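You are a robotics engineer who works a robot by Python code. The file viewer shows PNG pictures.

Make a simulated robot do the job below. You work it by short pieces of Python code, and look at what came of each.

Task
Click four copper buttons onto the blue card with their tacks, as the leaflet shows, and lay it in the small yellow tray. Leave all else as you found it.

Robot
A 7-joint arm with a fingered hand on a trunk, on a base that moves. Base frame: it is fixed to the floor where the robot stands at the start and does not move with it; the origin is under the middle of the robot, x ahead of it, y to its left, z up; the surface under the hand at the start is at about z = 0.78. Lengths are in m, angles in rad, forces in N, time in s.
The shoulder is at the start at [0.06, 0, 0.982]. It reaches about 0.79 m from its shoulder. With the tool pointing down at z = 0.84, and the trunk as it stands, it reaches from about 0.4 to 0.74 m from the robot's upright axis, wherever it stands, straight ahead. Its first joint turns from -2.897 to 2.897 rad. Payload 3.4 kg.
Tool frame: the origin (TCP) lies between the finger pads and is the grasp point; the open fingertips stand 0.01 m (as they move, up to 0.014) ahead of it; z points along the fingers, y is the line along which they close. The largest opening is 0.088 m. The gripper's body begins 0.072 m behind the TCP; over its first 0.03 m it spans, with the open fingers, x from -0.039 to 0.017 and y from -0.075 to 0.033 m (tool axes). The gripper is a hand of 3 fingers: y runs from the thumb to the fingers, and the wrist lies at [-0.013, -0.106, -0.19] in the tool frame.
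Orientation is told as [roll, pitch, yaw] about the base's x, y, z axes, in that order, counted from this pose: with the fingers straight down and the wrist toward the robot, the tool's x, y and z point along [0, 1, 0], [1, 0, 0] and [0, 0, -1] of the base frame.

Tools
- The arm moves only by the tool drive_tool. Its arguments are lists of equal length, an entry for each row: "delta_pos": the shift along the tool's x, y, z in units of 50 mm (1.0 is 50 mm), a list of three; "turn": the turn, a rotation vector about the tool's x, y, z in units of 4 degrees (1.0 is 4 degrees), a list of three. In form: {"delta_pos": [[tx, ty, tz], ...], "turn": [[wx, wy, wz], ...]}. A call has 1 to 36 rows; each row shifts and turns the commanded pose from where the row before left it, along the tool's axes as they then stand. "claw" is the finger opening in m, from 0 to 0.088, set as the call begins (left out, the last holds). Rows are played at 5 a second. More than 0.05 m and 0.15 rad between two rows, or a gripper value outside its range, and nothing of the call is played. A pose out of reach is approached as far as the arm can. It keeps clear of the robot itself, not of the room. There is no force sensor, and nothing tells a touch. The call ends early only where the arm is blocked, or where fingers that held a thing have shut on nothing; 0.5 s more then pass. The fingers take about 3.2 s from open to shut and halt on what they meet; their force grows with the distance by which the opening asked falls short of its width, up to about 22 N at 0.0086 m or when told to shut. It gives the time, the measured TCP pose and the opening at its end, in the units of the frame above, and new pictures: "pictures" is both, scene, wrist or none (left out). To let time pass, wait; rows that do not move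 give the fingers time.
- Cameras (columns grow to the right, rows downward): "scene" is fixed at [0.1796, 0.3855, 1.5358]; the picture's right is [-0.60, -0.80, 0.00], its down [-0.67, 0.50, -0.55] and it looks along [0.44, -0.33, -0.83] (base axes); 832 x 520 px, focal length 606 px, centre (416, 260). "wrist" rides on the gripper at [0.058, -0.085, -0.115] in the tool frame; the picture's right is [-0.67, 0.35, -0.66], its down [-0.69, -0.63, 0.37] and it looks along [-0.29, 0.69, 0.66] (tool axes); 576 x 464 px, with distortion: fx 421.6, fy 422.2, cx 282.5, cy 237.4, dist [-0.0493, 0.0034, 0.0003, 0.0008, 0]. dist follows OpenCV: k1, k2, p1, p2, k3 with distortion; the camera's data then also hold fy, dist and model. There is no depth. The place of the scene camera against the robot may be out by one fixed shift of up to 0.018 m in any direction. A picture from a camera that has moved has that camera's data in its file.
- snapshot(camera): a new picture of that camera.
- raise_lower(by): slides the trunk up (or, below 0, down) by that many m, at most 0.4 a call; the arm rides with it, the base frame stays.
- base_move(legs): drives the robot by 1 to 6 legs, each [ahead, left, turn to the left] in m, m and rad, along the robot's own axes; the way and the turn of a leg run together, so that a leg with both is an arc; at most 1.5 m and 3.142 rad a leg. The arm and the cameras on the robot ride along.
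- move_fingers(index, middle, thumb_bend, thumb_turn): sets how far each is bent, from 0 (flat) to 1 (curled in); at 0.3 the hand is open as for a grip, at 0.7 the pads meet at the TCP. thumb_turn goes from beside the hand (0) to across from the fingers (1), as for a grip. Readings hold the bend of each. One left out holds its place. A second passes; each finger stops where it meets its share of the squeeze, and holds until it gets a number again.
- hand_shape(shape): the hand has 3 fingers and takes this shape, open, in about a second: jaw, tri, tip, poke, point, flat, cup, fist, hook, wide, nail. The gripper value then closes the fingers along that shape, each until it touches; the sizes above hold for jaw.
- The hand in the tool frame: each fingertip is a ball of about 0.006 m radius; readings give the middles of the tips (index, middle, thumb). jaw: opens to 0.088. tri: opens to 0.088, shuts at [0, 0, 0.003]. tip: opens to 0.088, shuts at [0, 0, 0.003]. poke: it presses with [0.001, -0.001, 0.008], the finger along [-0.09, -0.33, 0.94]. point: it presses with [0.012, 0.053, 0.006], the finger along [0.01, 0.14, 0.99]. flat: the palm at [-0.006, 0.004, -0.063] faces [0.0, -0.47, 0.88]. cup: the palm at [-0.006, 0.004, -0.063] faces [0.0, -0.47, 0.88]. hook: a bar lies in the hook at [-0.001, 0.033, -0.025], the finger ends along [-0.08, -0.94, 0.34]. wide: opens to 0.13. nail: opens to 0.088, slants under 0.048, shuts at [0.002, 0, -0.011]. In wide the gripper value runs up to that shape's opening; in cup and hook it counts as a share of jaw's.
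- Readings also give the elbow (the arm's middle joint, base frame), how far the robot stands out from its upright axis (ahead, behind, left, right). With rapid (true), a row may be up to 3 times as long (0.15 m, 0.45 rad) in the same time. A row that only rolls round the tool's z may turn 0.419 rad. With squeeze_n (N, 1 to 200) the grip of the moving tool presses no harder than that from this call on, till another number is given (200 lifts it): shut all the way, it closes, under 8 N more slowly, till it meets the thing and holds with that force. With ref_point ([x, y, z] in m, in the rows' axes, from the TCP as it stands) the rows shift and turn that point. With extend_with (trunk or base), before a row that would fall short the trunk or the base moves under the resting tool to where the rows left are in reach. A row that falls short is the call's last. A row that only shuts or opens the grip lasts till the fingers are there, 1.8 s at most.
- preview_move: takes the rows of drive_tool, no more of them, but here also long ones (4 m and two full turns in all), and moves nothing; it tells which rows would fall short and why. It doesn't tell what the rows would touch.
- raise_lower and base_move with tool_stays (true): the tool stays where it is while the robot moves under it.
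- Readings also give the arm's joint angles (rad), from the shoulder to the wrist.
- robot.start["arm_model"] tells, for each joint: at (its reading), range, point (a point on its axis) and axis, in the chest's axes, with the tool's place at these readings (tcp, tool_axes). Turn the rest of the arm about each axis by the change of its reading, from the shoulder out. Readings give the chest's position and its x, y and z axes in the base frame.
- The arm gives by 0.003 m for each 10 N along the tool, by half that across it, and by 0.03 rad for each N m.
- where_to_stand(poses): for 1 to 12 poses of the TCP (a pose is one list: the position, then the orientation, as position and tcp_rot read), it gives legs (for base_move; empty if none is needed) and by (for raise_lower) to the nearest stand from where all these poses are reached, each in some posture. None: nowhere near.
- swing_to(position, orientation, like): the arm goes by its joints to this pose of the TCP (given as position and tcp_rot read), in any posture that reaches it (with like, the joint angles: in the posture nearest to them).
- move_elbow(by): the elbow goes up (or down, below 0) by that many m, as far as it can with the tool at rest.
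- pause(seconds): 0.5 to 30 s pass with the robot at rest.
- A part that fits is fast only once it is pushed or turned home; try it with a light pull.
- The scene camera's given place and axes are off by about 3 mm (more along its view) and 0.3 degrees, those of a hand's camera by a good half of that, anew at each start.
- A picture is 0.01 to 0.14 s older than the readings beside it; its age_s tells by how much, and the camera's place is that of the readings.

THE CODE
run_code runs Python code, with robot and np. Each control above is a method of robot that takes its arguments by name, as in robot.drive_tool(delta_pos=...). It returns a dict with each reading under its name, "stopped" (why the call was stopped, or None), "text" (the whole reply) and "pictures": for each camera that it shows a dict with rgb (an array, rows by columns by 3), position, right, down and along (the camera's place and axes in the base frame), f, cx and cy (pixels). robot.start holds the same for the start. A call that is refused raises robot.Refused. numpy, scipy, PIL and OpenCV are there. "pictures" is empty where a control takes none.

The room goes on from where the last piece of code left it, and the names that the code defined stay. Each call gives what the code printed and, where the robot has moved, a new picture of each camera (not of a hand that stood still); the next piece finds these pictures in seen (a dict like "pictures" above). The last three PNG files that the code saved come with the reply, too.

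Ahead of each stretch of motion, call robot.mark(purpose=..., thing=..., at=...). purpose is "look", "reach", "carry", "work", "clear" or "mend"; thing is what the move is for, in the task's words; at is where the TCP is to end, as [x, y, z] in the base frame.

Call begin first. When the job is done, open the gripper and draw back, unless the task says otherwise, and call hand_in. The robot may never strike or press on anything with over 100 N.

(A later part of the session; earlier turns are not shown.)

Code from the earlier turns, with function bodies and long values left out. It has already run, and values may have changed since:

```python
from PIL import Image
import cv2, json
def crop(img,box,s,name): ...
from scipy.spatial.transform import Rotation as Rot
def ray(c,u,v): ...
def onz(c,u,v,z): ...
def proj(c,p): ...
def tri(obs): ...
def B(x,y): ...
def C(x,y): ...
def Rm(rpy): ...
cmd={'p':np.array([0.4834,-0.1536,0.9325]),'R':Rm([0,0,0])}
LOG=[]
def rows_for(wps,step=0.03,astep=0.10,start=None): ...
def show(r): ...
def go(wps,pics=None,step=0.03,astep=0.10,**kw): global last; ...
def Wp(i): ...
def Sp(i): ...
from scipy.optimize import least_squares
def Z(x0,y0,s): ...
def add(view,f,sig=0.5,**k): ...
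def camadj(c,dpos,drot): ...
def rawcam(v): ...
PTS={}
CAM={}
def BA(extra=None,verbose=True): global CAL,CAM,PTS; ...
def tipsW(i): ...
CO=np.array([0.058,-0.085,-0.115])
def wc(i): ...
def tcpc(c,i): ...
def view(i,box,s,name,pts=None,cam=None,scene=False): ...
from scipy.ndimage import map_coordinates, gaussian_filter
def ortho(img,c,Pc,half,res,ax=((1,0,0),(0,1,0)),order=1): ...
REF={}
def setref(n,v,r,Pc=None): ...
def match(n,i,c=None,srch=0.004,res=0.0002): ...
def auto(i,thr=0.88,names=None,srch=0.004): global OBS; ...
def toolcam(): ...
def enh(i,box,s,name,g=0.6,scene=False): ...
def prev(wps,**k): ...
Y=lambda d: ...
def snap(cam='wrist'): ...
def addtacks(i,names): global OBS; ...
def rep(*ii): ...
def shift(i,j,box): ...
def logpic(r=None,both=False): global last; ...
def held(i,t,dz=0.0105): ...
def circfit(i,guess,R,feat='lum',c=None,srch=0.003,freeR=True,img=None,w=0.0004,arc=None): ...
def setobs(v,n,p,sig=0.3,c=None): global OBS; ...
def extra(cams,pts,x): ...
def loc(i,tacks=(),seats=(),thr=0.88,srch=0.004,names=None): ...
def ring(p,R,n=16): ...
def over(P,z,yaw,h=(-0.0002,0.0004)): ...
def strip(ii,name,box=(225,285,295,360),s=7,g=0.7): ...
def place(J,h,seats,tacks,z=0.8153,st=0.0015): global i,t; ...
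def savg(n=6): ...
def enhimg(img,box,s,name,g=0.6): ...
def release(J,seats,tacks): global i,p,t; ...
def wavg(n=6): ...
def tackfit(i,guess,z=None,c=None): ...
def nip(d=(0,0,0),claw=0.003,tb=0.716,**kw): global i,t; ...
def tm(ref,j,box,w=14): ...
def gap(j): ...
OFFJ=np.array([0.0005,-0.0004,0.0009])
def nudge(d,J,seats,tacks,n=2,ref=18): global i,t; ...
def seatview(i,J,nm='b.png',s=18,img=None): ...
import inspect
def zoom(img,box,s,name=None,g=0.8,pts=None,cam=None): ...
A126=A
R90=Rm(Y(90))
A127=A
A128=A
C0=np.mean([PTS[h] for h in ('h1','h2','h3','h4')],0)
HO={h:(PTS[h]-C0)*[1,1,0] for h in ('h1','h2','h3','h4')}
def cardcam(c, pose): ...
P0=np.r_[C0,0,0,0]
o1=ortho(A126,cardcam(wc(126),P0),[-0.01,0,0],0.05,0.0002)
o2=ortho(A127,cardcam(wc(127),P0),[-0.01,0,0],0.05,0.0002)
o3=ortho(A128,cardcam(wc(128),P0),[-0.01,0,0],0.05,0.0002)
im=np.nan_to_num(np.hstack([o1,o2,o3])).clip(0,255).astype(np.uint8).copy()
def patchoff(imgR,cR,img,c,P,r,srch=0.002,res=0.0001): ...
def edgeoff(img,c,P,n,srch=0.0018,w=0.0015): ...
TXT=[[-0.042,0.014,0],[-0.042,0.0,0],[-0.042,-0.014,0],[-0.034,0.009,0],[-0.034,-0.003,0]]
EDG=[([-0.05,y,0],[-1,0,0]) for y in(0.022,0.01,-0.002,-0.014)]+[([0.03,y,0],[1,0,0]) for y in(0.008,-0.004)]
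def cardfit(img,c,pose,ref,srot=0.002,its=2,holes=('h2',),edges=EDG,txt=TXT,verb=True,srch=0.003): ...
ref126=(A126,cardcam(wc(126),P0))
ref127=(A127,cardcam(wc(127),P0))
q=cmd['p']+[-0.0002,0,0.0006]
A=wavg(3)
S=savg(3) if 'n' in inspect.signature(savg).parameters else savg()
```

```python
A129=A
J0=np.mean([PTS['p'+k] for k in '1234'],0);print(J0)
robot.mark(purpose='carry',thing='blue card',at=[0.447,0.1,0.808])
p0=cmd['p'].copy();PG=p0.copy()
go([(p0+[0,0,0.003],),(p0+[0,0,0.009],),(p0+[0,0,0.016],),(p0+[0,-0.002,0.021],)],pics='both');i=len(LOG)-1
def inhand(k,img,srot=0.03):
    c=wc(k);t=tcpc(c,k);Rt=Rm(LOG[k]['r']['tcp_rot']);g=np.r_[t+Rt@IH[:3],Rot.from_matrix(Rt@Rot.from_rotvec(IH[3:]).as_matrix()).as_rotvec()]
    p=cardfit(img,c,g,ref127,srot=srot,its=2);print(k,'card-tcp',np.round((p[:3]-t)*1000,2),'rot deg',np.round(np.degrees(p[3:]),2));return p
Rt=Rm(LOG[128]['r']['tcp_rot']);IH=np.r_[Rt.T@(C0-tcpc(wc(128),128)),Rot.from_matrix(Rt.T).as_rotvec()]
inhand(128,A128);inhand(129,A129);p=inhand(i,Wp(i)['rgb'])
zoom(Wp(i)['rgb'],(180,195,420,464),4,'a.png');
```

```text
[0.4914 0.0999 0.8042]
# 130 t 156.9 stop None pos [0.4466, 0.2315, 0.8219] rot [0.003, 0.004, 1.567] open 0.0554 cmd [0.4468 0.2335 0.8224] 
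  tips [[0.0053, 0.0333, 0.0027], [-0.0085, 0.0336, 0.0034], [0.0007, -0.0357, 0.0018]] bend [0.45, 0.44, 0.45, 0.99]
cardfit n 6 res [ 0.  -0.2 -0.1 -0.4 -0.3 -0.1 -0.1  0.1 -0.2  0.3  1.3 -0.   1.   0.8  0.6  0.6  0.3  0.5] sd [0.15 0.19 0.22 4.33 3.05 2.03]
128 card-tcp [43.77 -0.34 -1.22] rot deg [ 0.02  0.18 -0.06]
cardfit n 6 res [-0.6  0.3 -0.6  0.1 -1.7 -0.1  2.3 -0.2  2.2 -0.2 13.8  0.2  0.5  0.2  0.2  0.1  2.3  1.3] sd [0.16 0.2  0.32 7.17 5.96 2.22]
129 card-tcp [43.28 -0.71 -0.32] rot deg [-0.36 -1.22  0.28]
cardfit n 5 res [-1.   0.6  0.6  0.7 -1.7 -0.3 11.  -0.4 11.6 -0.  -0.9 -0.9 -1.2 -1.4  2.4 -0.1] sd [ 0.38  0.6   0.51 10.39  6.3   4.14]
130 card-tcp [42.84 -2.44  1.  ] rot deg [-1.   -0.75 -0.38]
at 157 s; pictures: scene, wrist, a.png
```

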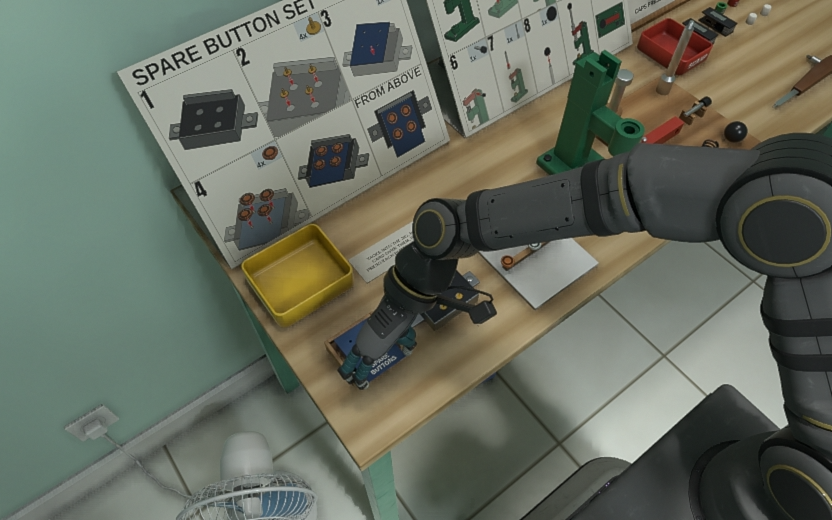

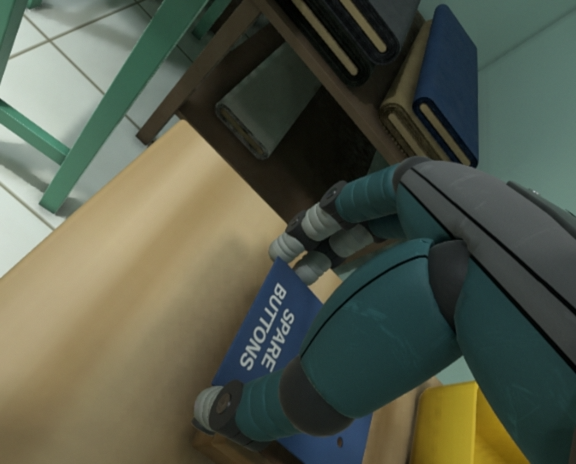

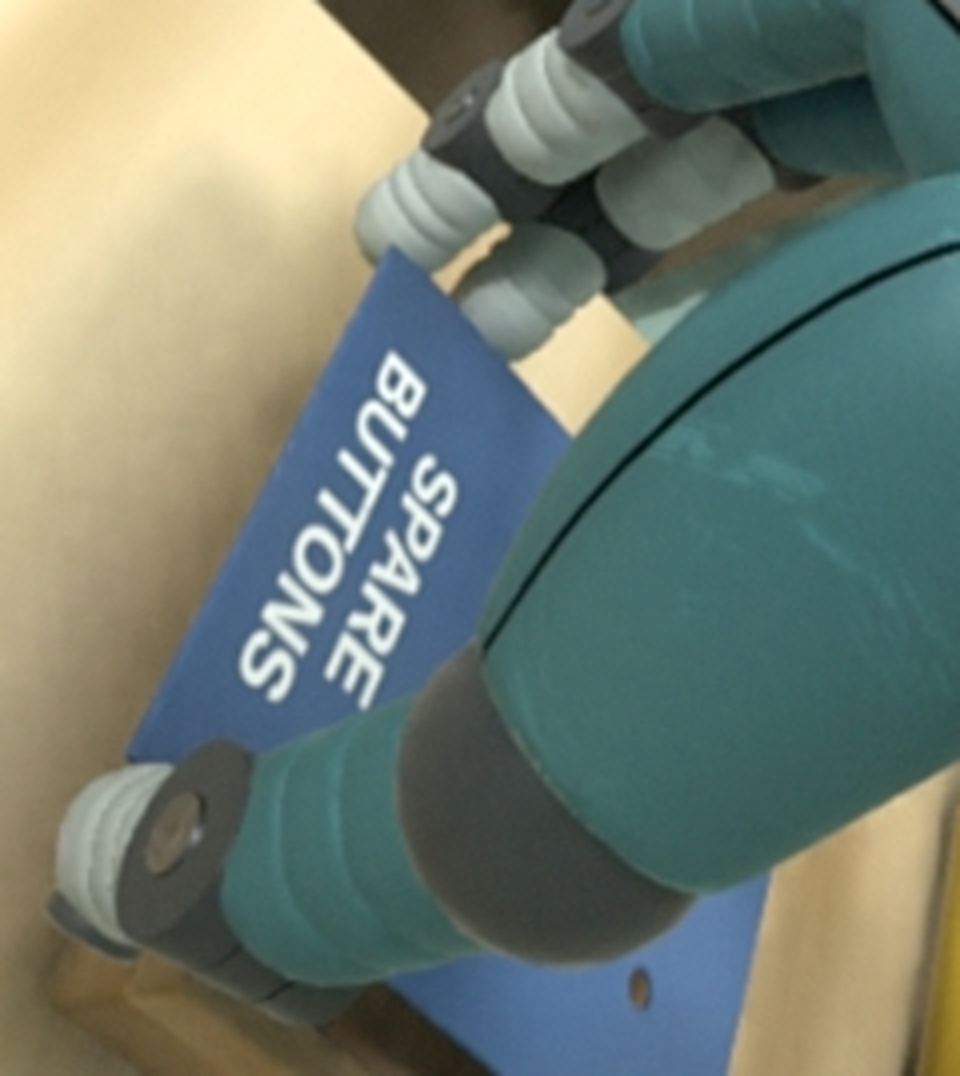

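```python
TXT[:]=[[-0.042,0.014,0],[-0.042,0.002,0],[-0.042,-0.010,0],[-0.034,0.009,0],[-0.034,0.0,0]]
EDG[:]=[([-0.05,y,0],[-1,0,0]) for y in(0.022,0.01,-0.002,-0.014,-0.024)]+[([0.03,y,0],[1,0,0]) for y in(0.002,-0.008)]+[([-0.026,0.03,0],[0,1,0])]
def holepx(img,u,r=9):
    u=np.round(u).astype(int);I=np.asarray(img,float)[u[1]-r:u[1]+r+1,u[0]-r:u[0]+r+1];F=I[...,2]-I[...,0];F=np.median(F)-F;F=np.clip(F-0.3*F.max(),0,None)
    yy,xx=np.mgrid[:F.shape[0],:F.shape[1]];return np.array([(F*xx).sum(),(F*yy).sum()])/F.sum()+u-r
def cardfit(img,c,pose,ref,srot=0.002,its=3,hp={},edges=EDG,txt=TXT,verb=True,srch=0.003,extra=None):
    p=np.array(pose,float)
    for it in range(its):
        cc=cardcam(c,p);ob=[];eb=[]
        for P in txt:
            d,q=patchoff(*ref,img,cc,np.array(P),0.004,srch=srch)
            if q>0.8: ob.append((np.array(P),proj(cc,P+d),0.15))
        for h,u in hp.items(): ob.append((HO[h]+[0,0,-0.0004],u,0.25))
        for P,n in (edges if it else []):
            s,g=edgeoff(img,cc,P,n)
            eb.append((np.array(P),np.array(n),proj(cc,np.array(P)+s*np.array(n))))
        def f(x):
            k=cardcam(c,x);r=[(proj(k,o[0])-o[1])/o[2] for o in ob]+[[(onz(k,*e[2],0)-e[0])@e[1]/0.00025] for e in eb]
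            return np.concatenate(r+([extra(x)] if extra else [])+[(x[3:]-pose[3:])/srot,(x[:3]-pose[:3])/0.02])
        s=least_squares(f,p,x_scale=0.001,loss='soft_l1' if it else 'linear');p=s.x
    if verb: print('cardfit n',len(ob),'res',np.round(s.fun[:-6],1),'sd',np.round(np.sqrt(np.diag(np.linalg.inv(s.jac.T@s.jac)))*1000,2))
    return p
def inhand(k,img,u,srot=0.2):
    c=wc(k);t=tcpc(c,k);Rt=Rm(LOG[k]['r']['tcp_rot']);g=np.r_[t+Rt@IH[:3],Rot.from_matrix(Rt@Rot.from_rotvec(IH[3:]).as_matrix()).as_rotvec()]
    hp={'h2':holepx(img,holepx(img,u))} if u is not None else {}
    p=cardfit(img,c,g,ref127,srot=srot,hp=hp);print(k,hp,'card-tcp',np.round((p[:3]-t)*1000,2),'rot deg',np.round(np.degrees(p[3:]),2));return p
inhand(128,A128,(350,441));inhand(129,A129,(350,441));p=inhand(130,Wp(130)['rgb'],(340,442))
i=logpic(both=True);p=inhand(i,Wp(i)['rgb'],(340,442))
Rc=Rot.from_rotvec(p[3:]).as_matrix()
zoom(Sp(i)['rgb'],(315,290,445,410),9,'b.png',pts=[p[:3]+Rc@HO['h1']]+[p[:3]+Rc@[x,y,0] for x in(-0.05,0.03) for y in(-0.03,0.03)],cam=CAM['S']);
```

```text
cardfit n 6 res [-0.4 -0.  -0.2 -0.4  0.1 -0.1 -0.2  0.1 -0.1  0.2 -0.3  0.   0.8  0.6  0.6  0.4  0.4 -0.1 -0.5 -0.9] sd [0.15 0.17 0.2  4.39 3.08 2.2 ]
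128 {'h2': array([349.7757, 441.1512])} card-tcp [43.76 -0.37 -1.13] rot deg [-0.16  0.07 -0.08]
cardfit n 6 res [-0.4 -0.2 -0.2 -0.4 -0.  -0.1 -0.2  0.1 -0.1  0.3 -0.3  0.   1.   0.9  0.9  0.9  0.7 -0.2 -0.4 -0.5] sd [0.15 0.17 0.2  4.23 3.07 2.2 ]
129 {'h2': array([349.4685, 441.1268])} card-tcp [43.29 -0.59 -1.66] rot deg [-0.42  0.7   0.43]
cardfit n 6 res [ 0.   1.1 -0.6  0.4 -0.3 -0.1 -0.2 -1.4 -0.4 -1.7  9.2  1.3  1.8  1.8  1.8  1.5  1.3  0.3  1.3 -2.8] sd [0.28 0.34 0.38 5.52 4.24 3.23]
130 {'h2': array([336.8087, 438.8628])} card-tcp [44.45  0.88 -6.75] rot deg [1.23 5.29 0.87]
# 131 t 156.9 stop None pos [0.4466, 0.2315, 0.8219] rot [0.003, 0.004, 1.567] open 0.0554 cmd [0.4468 0.2335 0.8224] 
  tips [[0.0053, 0.0333, 0.0027], [-0.0085, 0.0336, 0.0034], [0.0007, -0.0357, 0.0018]] bend [0.45, 0.44, 0.45, 0.99]
cardfit n 6 res [ 0.1  1.1 -0.6  0.4 -0.3 -0.1 -0.2 -1.4 -0.4 -1.7  8.8  1.3  1.8  1.6  1.9  1.5  1.3  0.4  1.1 -2.8] sd [0.28 0.34 0.37 5.5  4.21 3.22]
131 {'h2': array([336.8614, 438.868 ])} card-tcp [44.45  0.88 -6.76] rot deg [1.22 5.31 0.88]
at 157 s; pictures: b.png
```

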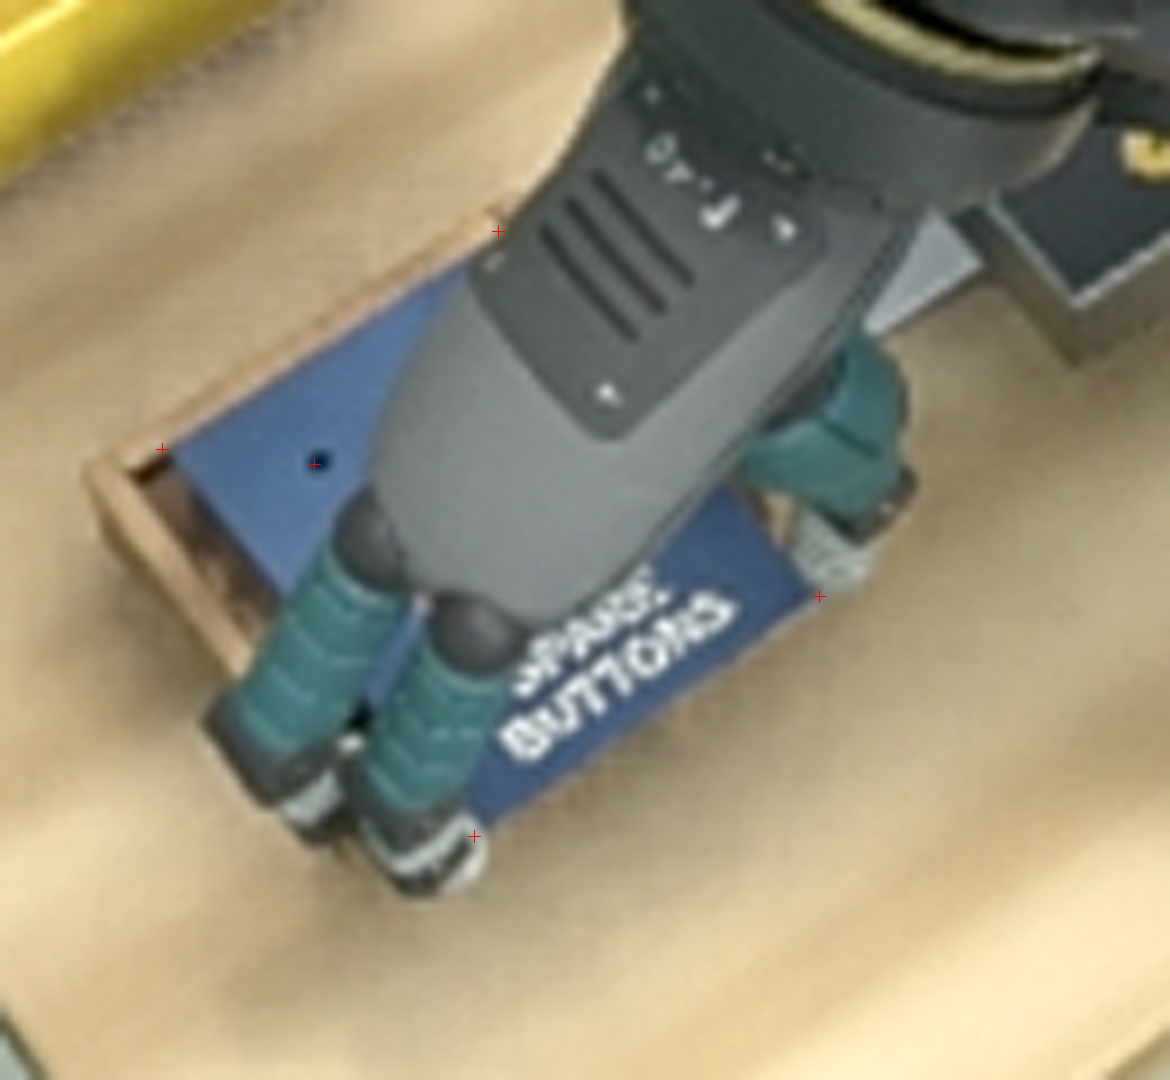

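```python
from scipy import ndimage as ndi
def holepx(img,u,r=8):
    u=np.round(u).astype(int);I=np.asarray(img,float)[u[1]-r:u[1]+r+1,u[0]-r:u[0]+r+1];F=I[...,2]-I[...,0];F=np.median(F)-F;F=np.clip(F-0.4*F[r-2:r+3,r-2:r+3].max(),0,None)
    L,n=ndi.label(F>0);sub=L[r-2:r+3,r-2:r+3];l=np.bincount(sub[sub>0]).argmax();F=F*(L==l)
    yy,xx=np.mgrid[:F.shape[0],:F.shape[1]];return np.array([(F*xx).sum(),(F*yy).sum()])/F.sum()+u-r
A=wavg(6);S=savg();A131=A
p=inhand(131,A,(339.5,442));Rc=Rot.from_rotvec(p[3:]).as_matrix()
u=holepx(S,(350,341),r=4);h=p[:3]+Rc@HO['h1'];print(u,(onz(CAM['S'],*u,h[2])-h)*1000)
c=wc(131);t=tcpc(c,131);print(t,cmd['p'])
Rt=Rm(LOG[131]['r']['tcp_rot']);IH=np.r_[Rt.T@(p[:3]-t),Rot.from_matrix(Rt.T@Rc).as_rotvec()]
RC=Rc.T@cmd['R']; Rtn=Rc.T@Rt
q=np.array([J0[0],J0[1],0.8165])-Rtn@IH[:3]-OFFJ;print(q,np.degrees(Rot.from_matrix(RC@R90.T).as_rotvec()))
prev([(q,RC),(q-[0,0,0.012],RC)])
```

```text
cardfit n 6 res [-0.5 -0.2 -0.2 -0.5  0.1 -0.2 -0.4  0.1 -0.2  0.4 -0.7 -0.   1.2  1.2  1.4  1.2  1.1 -0.6 -0.4 -1.2] sd [0.17 0.18 0.22 4.35 2.93 2.25]
131 {'h2': array([339.3058, 442.0606])} card-tcp [43.36 -0.91 -5.18] rot deg [-0.04  5.88  0.34]
[349.9939 340.8455] [0.1777 1.2906 0.    ]
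[0.4478 0.2324 0.8219] [0.4468 0.2335 0.8224]
[0.4472 0.1015 0.8163] [ 0.0378 -5.877  -0.3424]
every row is in reach
fingertips at the last pose, as now bent (base frame): [[0.443, 0.134, 0.8], [0.457, 0.134, 0.801], [0.447, 0.064, 0.802]]
at 157 s; pictures: scene, wrist
```

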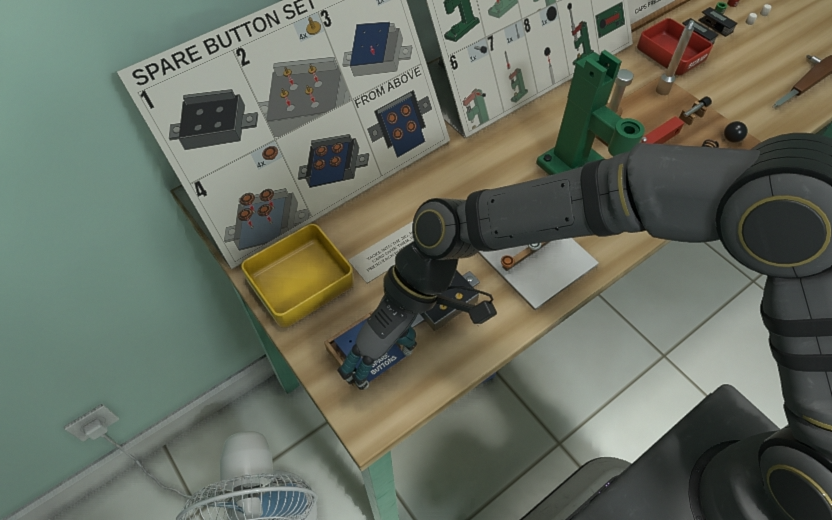

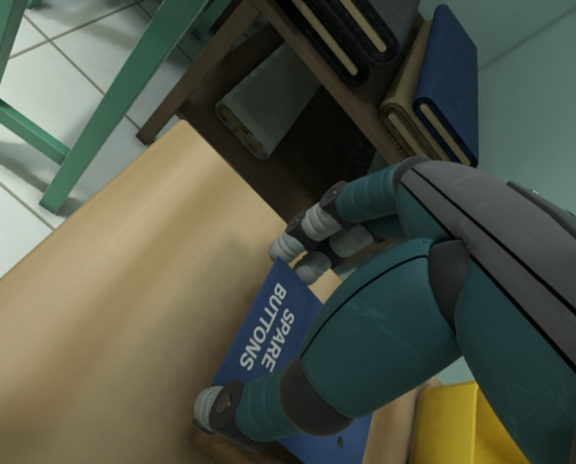

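```python
q=q+[0,-0.001,0.004]
go([([0.447,0.222,0.8245],),([0.447,0.12,0.8235],RC,0.026),(q+[0,0.005,0.0015],),(q,)],pics='both');i=len(LOG)-1
A=wavg(6);S=savg();A132=A;S132=S
p=inhand(i,A,(339.5,442));Rc=Rot.from_rotvec(p[3:]).as_matrix()
zoom(S,(385,235,515,355),9,'b.png',pts=[p[:3]+Rc@HO['h1']]+[p[:3]+Rc@[x,y,0] for x in(-0.05,0.03) for y in(-0.03,0.03)],cam=CAM['S']);
zoom(A,(0,0,576,464),2,'a.png');
```

```text
# 132 t 158.7 stop None pos [0.447, 0.0995, 0.8188] rot [-0.102, 0.002, 1.561] open 0.0554 cmd [0.4472 0.1005 0.8203] 
  tips [[0.0053, 0.0333, 0.0027], [-0.0085, 0.0336, 0.0034], [0.0007, -0.0357, 0.0018]] bend [0.45, 0.44, 0.45, 0.99]
cardfit n 6 res [-0.8  0.2 -0.5 -0.  -0.6 -0.4  0.5  0.1  0.5 -0.1  4.   0.4  1.   0.8  0.4  0.2  0.4  1.5  0.9 -1.7] sd [0.19 0.19 0.24 5.18 4.   2.43]
132 {'h2': array([339.7954, 442.067 ])} card-tcp [43.37 -1.4  -0.65] rot deg [-0.12 -0.86 -0.04]
at 159 s; pictures: scene, wrist, b.png, a.png
```

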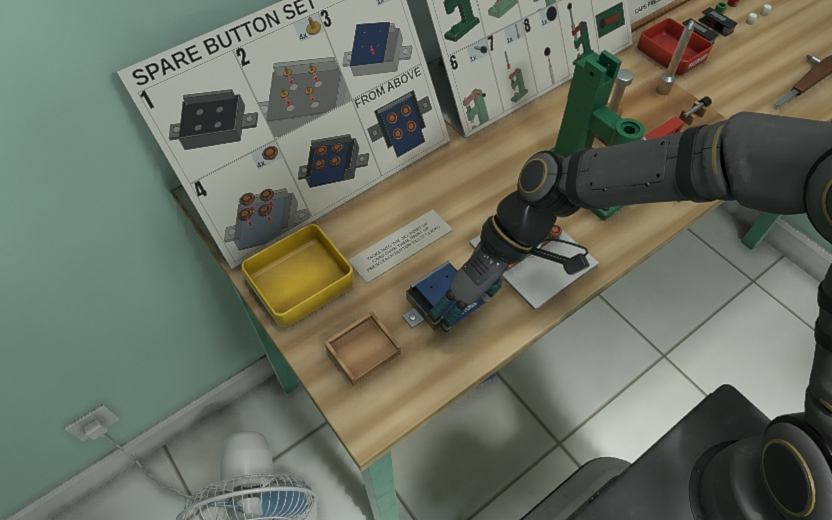

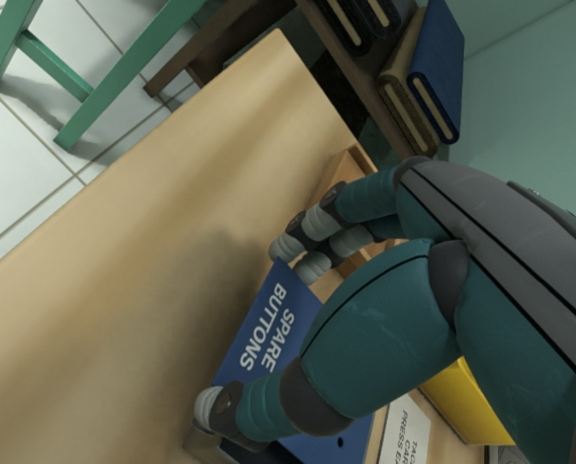

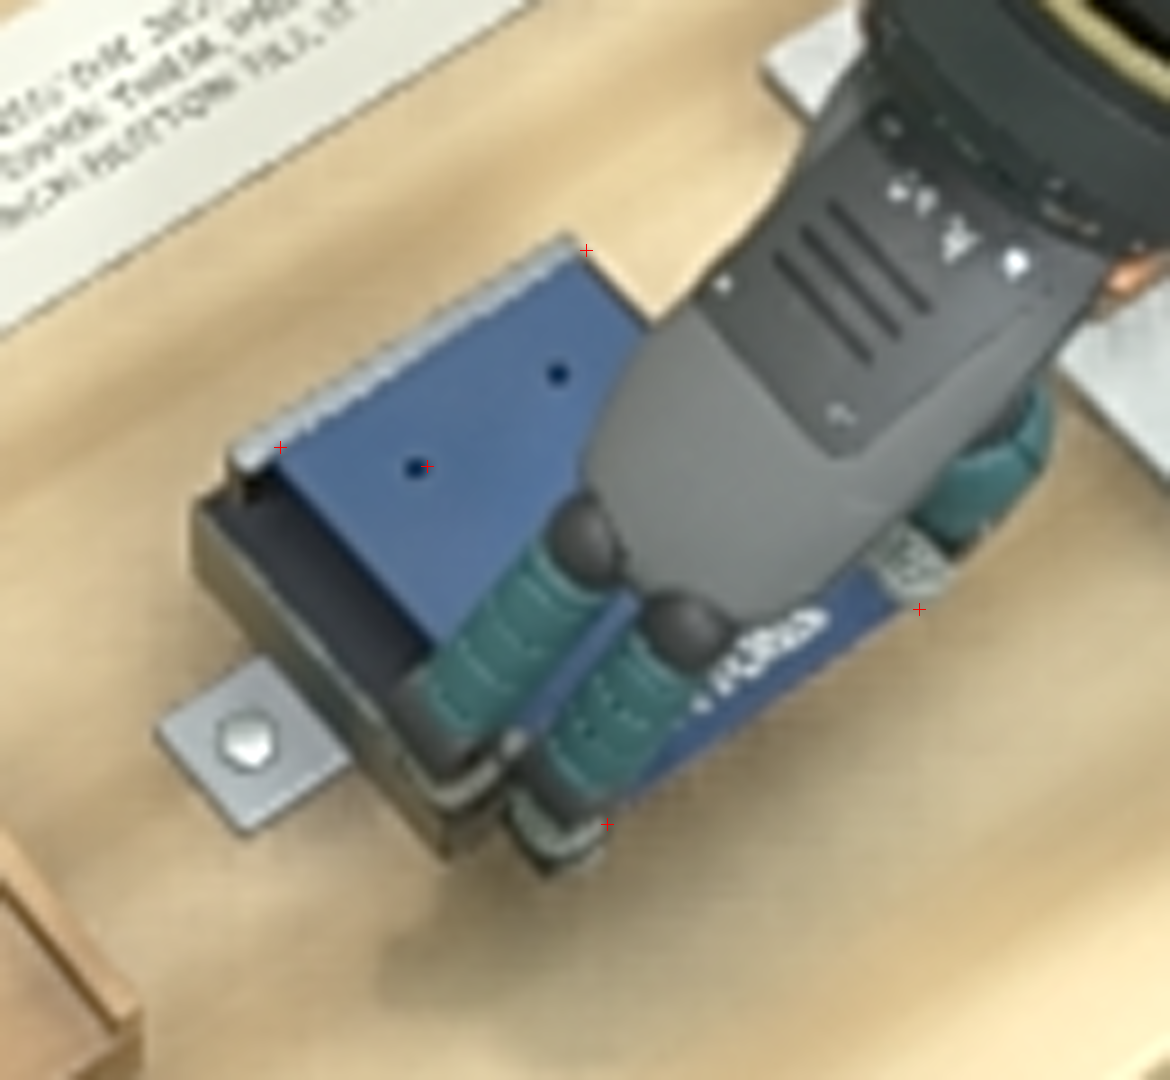

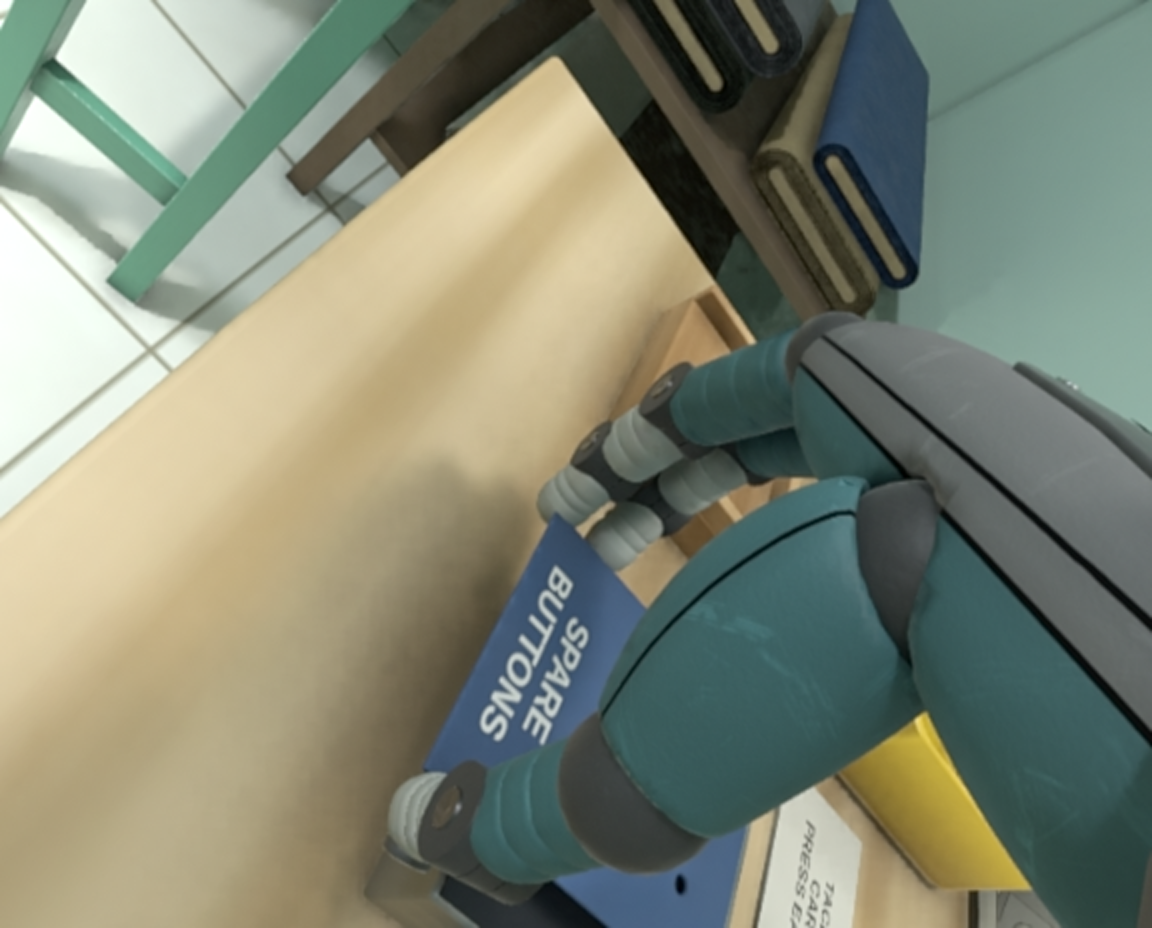

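```python
print({n:(PTS[n],REF[n]) for n in ('l1','l2')})
def darkpx(img,u,r=3):
    for _ in range(3):
        u0=np.round(u).astype(int);I=np.asarray(img,float)[u0[1]-r:u0[1]+r+1,u0[0]-r:u0[0]+r+1].mean(2);F=np.clip(np.median(I)-I,0,None);F=np.clip(F-0.15*F.max(),0,None)
        yy,xx=np.mgrid[:F.shape[0],:F.shape[1]];u=np.array([(F*xx).sum(),(F*yy).sum()])/F.sum()+u0-r
    return u
b=Z(385,235,9);u1=darkpx(S,b(415,468));u2=darkpx(S,b(558,373))
c=wc(132);t=tcpc(c,132);Rt=Rm(LOG[132]['r']['tcp_rot']);pc=t+Rt@IH[:3];print('card by readings',pc,'J0',J0)
for z in (0.818,0.819,0.820,0.821):
    print(z,(onz(CAM['S'],*u1,z-0.0004)-PTS['p1'])*1000,(onz(CAM['S'],*u2,z-0.0004)-PTS['p2'])*1000)
# label text as landmark
Pl=onz(c,402,437,PTS['l1'][2]);print(Pl)
for k in (113,114,115):
    d,q_=patchoff(Wp(k)['rgb'],wc(k),A,c,Pl,0.008,srch=0.004,res=0.0002);print(k,None if d is None else d*1000,q_)
o=[ortho(im_,wc(k),Pl,0.025,0.0001) for k,im_ in ((114,Wp(114)['rgb']),(132,A))];Image.fromarray(np.nan_to_num(np.hstack(o)).clip(0,255).astype(np.uint8)).save('a.png')
a=Z(262,205,10);W1=onz(wc(128),*a(688,657),0.806);print(W1,onz(wc(127),*a(696,700),0.806))
a=Z(160,160,4);JC=onz(wc(124),*a(282,952),0.8044);JD=onz(wc(124),*a(146,130),0.8044);print(JC,JD)
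Image.fromarray(np.hstack([zoom(A,(330,125,385,180),14,pts=[W1],cam=c),zoom(A,(195,409,250,464),14,pts=[JC],cam=c)])).save('b.png')
```

```text
{'l1': (array([0.6337, 0.0102, 0.7834]), (1, 267.5, 135.75, 0.008)), 'l2': (array([0.5827, 0.0104, 0.7833]), (1, 240.25, 169.5, 0.008))}
card by readings [0.4903 0.0986 0.8203] J0 [0.4914 0.0999 0.8042]
0.818 [ 0.4246 -1.0821 13.4263] [ 0.8423 -1.4591 13.3517]
0.819 [-0.0425 -0.6983 14.4263] [ 0.375  -1.0363 14.3517]
0.82 [-0.5095 -0.3145 15.4263] [-0.0923 -0.6135 15.3517]
0.821 [-0.9765  0.0693 16.4263] [-0.5596 -0.1906 16.3517]
[0.6012 0.1401 0.7834]
113 [-1.4404 -1.12    0.    ] 0.6053739
114 [-1.4306  0.074   0.    ] 0.4375229
115 [-1.3563 -1.1515  0.    ] 0.9634845
[0.4631 0.2731 0.806 ] [0.4631 0.2732 0.806 ]
[0.464  0.0612 0.8044] [0.4642 0.1387 0.8044]
at 159 s; pictures: a.png, b.png
```

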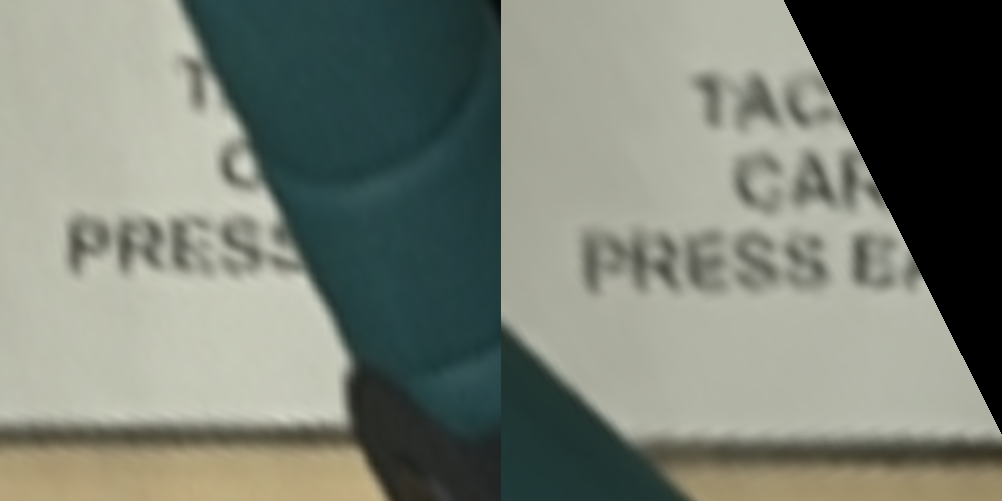

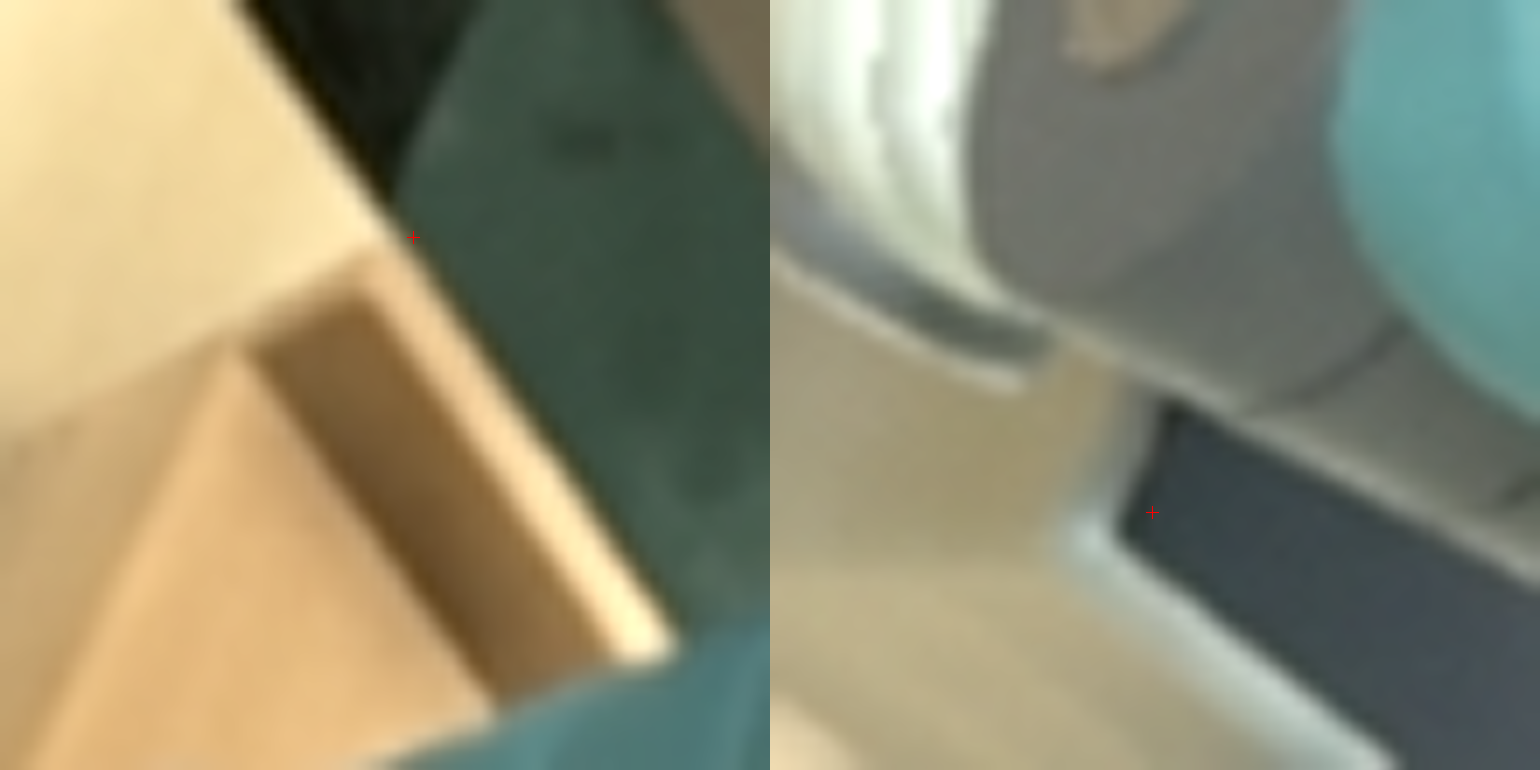

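```python
def cardloc(k,A,S,ujc=None,u12=None):
    CAM.pop(k,None);c=wc(k);t=tcpc(c,k);Rt=Rm(LOG[k]['r']['tcp_rot']);pc=t+Rt@IH[:3];Rc=Rt@Rot.from_rotvec(IH[3:]).as_matrix()
    ob=[]
    d,q_=patchoff(Wp(115)['rgb'],wc(115),A,c,Pl,0.008,srch=0.004,res=0.0002)
    if q_>0.8: ob.append((Pl,proj(c,Pl+d),0.6))
    if ujc is not None: ob.append((JC,np.array(ujc),0.5))
    us=u12 or [darkpx(S,proj(CAM['S'],pc+Rc@HO[h])) for h in('h1','h2')]
    def f(e):
        c1=camadj(c,e[:3],e[3:]);R1=Rot.from_rotvec(e[3:]).as_matrix();p1=c1['position']+R1@(pc-c['position'])
        return np.concatenate([(proj(c1,o[0])-o[1])/o[2] for o in ob]+[(proj(CAM['S'],p1+Rc@HO[h]-[0,0,0.0004])-u)/0.2 for h,u in zip(('h1','h2'),us)]+[e[:3]/0.001,e[3:]/0.0015])
    s=least_squares(f,np.zeros(6),x_scale=0.001);e=s.x;CAM[k]=camadj(c,e[:3],e[3:]);p1=CAM[k]['position']+Rot.from_rotvec(e[3:]).as_matrix()@(pc-c['position'])
    print(k,'res',np.round(s.fun,1),'card-J0',np.round((p1-J0)*1000,2),'rot',np.round(np.degrees(Rot.from_matrix(Rc).as_rotvec()),2));return p1
pc=cardloc(132,A,S,Z(195,409,14)(1112-770,535))
d=J0-pc;d[2]=0.8145-pc[2];print(d)
p0=cmd['p'].copy()
go([(p0+d*[1,1,0.6],),(p0+d,)],pics='both');i=len(LOG)-1
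A=wavg(6);S=savg()
pc=cardloc(i,A,S)
zoom(S,(405,255,485,335),12,'b.png',pts=[PTS['p'+k]+[0,0,0.008] for k in '1234'],cam=CAM['S']);
zoom(A,(190,384,380,464),8,'a.png',pts=[JC,PTS['p2']+[0,0,0.008]],cam=wc(i));print(holepx(A,(339.5,442)))
```

```text
132 res [ 0.5  0.5  0.1  0.1 -0.2 -0.4  0.4 -0.5  0.6  1.   0.   0.1 -0.4 -0.1] card-J0 [-0.4  -0.25 16.22] rot [ 0.03 -0.14  0.02]
[ 0.0004  0.0003 -0.0059]
# 133 t 159.5 stop None pos [0.4475, 0.0983, 0.8129] rot [-0.1, 0.002, 1.561] open 0.0554 cmd [0.4476 0.1007 0.8144] 
  tips [[0.0053, 0.0333, 0.0027], [-0.0085, 0.0336, 0.0034], [0.0007, -0.0357, 0.0018]] bend [0.45, 0.44, 0.45, 0.99]
133 res [ 0.4  0.9  0.5 -0.4 -0.1 -0.4  0.8  0.7 -0.5  0.  -0.3 -0.4] card-J0 [ 0.5  -0.6   9.44] rot [ 0.04 -0.03  0.02]
[339.6909 441.9735]
at 159 s; pictures: scene, wrist, b.png, a.png
```

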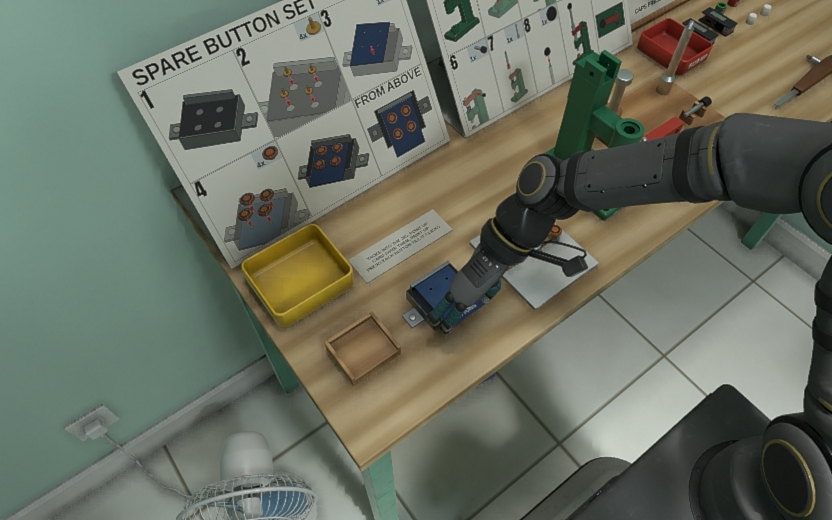

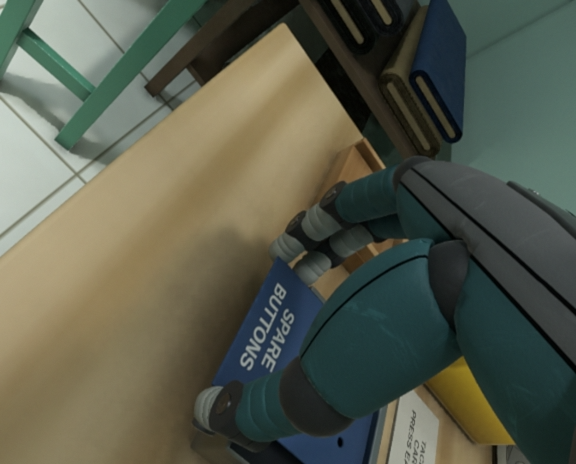

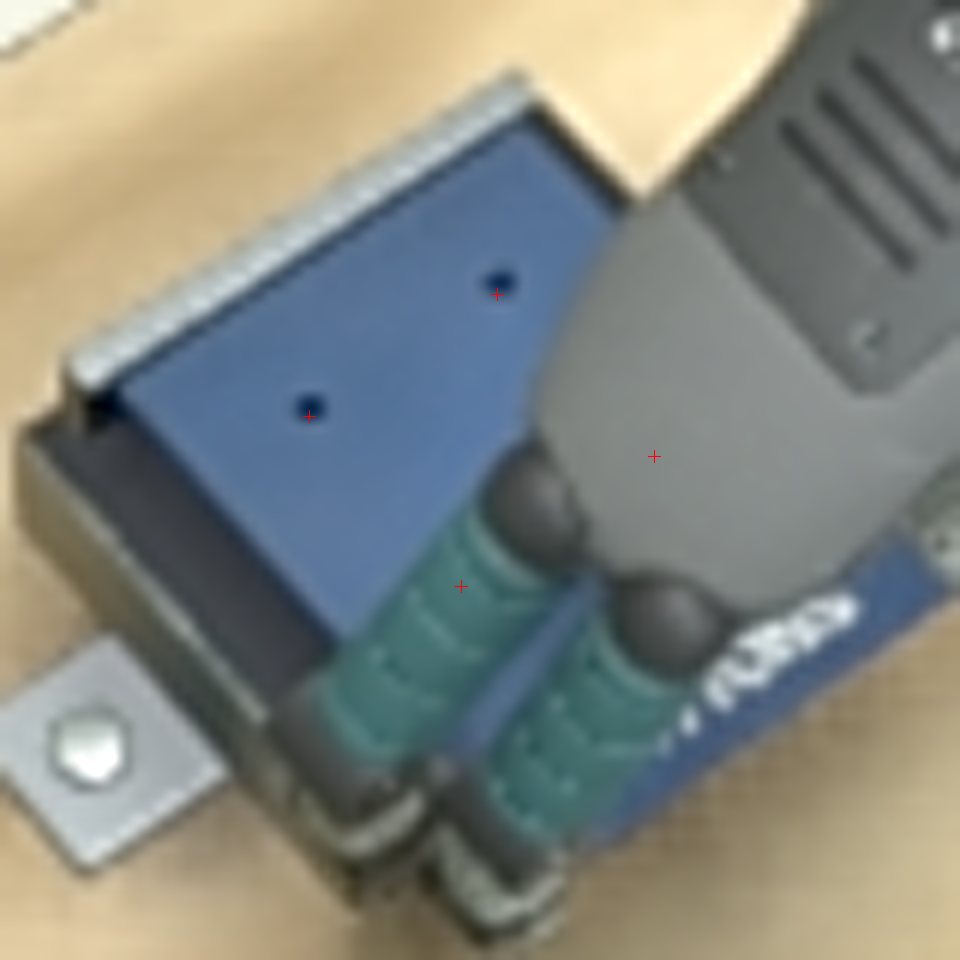

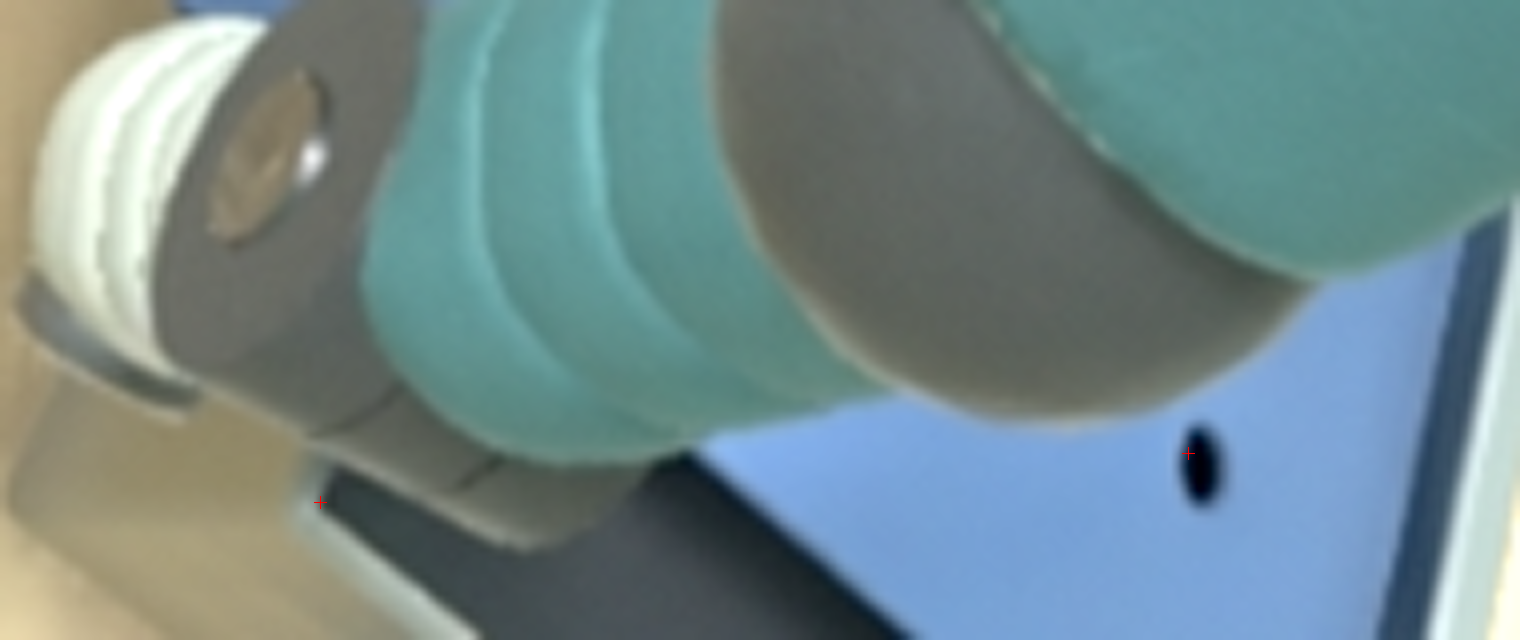

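```python
p0=cmd['p'].copy();d=np.array([-0.0007,0.0005,-0.0035])
go([(p0+d*[1,1,0.35],),(p0+d,)],pics='both');i=len(LOG)-1
A=wavg(6);S=savg()
pc=cardloc(i,A,S)
zoom(S,(405,255,485,335),12,'b.png',pts=[PTS['p'+k]+[0,0,0.008] for k in '34'],cam=CAM['S']);
zoom(A,(190,384,380,464),8,'a.png',pts=[JC],cam=wc(i));print(holepx(A,(339.5,442)))
```

```text
# 134 t 160.3 stop None pos [0.446, 0.0996, 0.8109] rot [-0.102, 0.002, 1.561] open 0.0554 cmd [0.4469 0.1012 0.8109] 
  tips [[0.0053, 0.0333, 0.0027], [-0.0085, 0.0336, 0.0034], [0.0007, -0.0357, 0.0018]] bend [0.45, 0.44, 0.45, 0.99]
134 res [ 0.2  0.2  0.5 -0.7 -0.6  0.5 -0.1 -0.   0.1  0.  -0.1 -0.1] card-J0 [-1.1  -0.5   7.16] rot [ 0.03 -0.14  0.02]
[341.0063 440.7941]
at 160 s; pictures: scene, wrist, b.png, a.png
```

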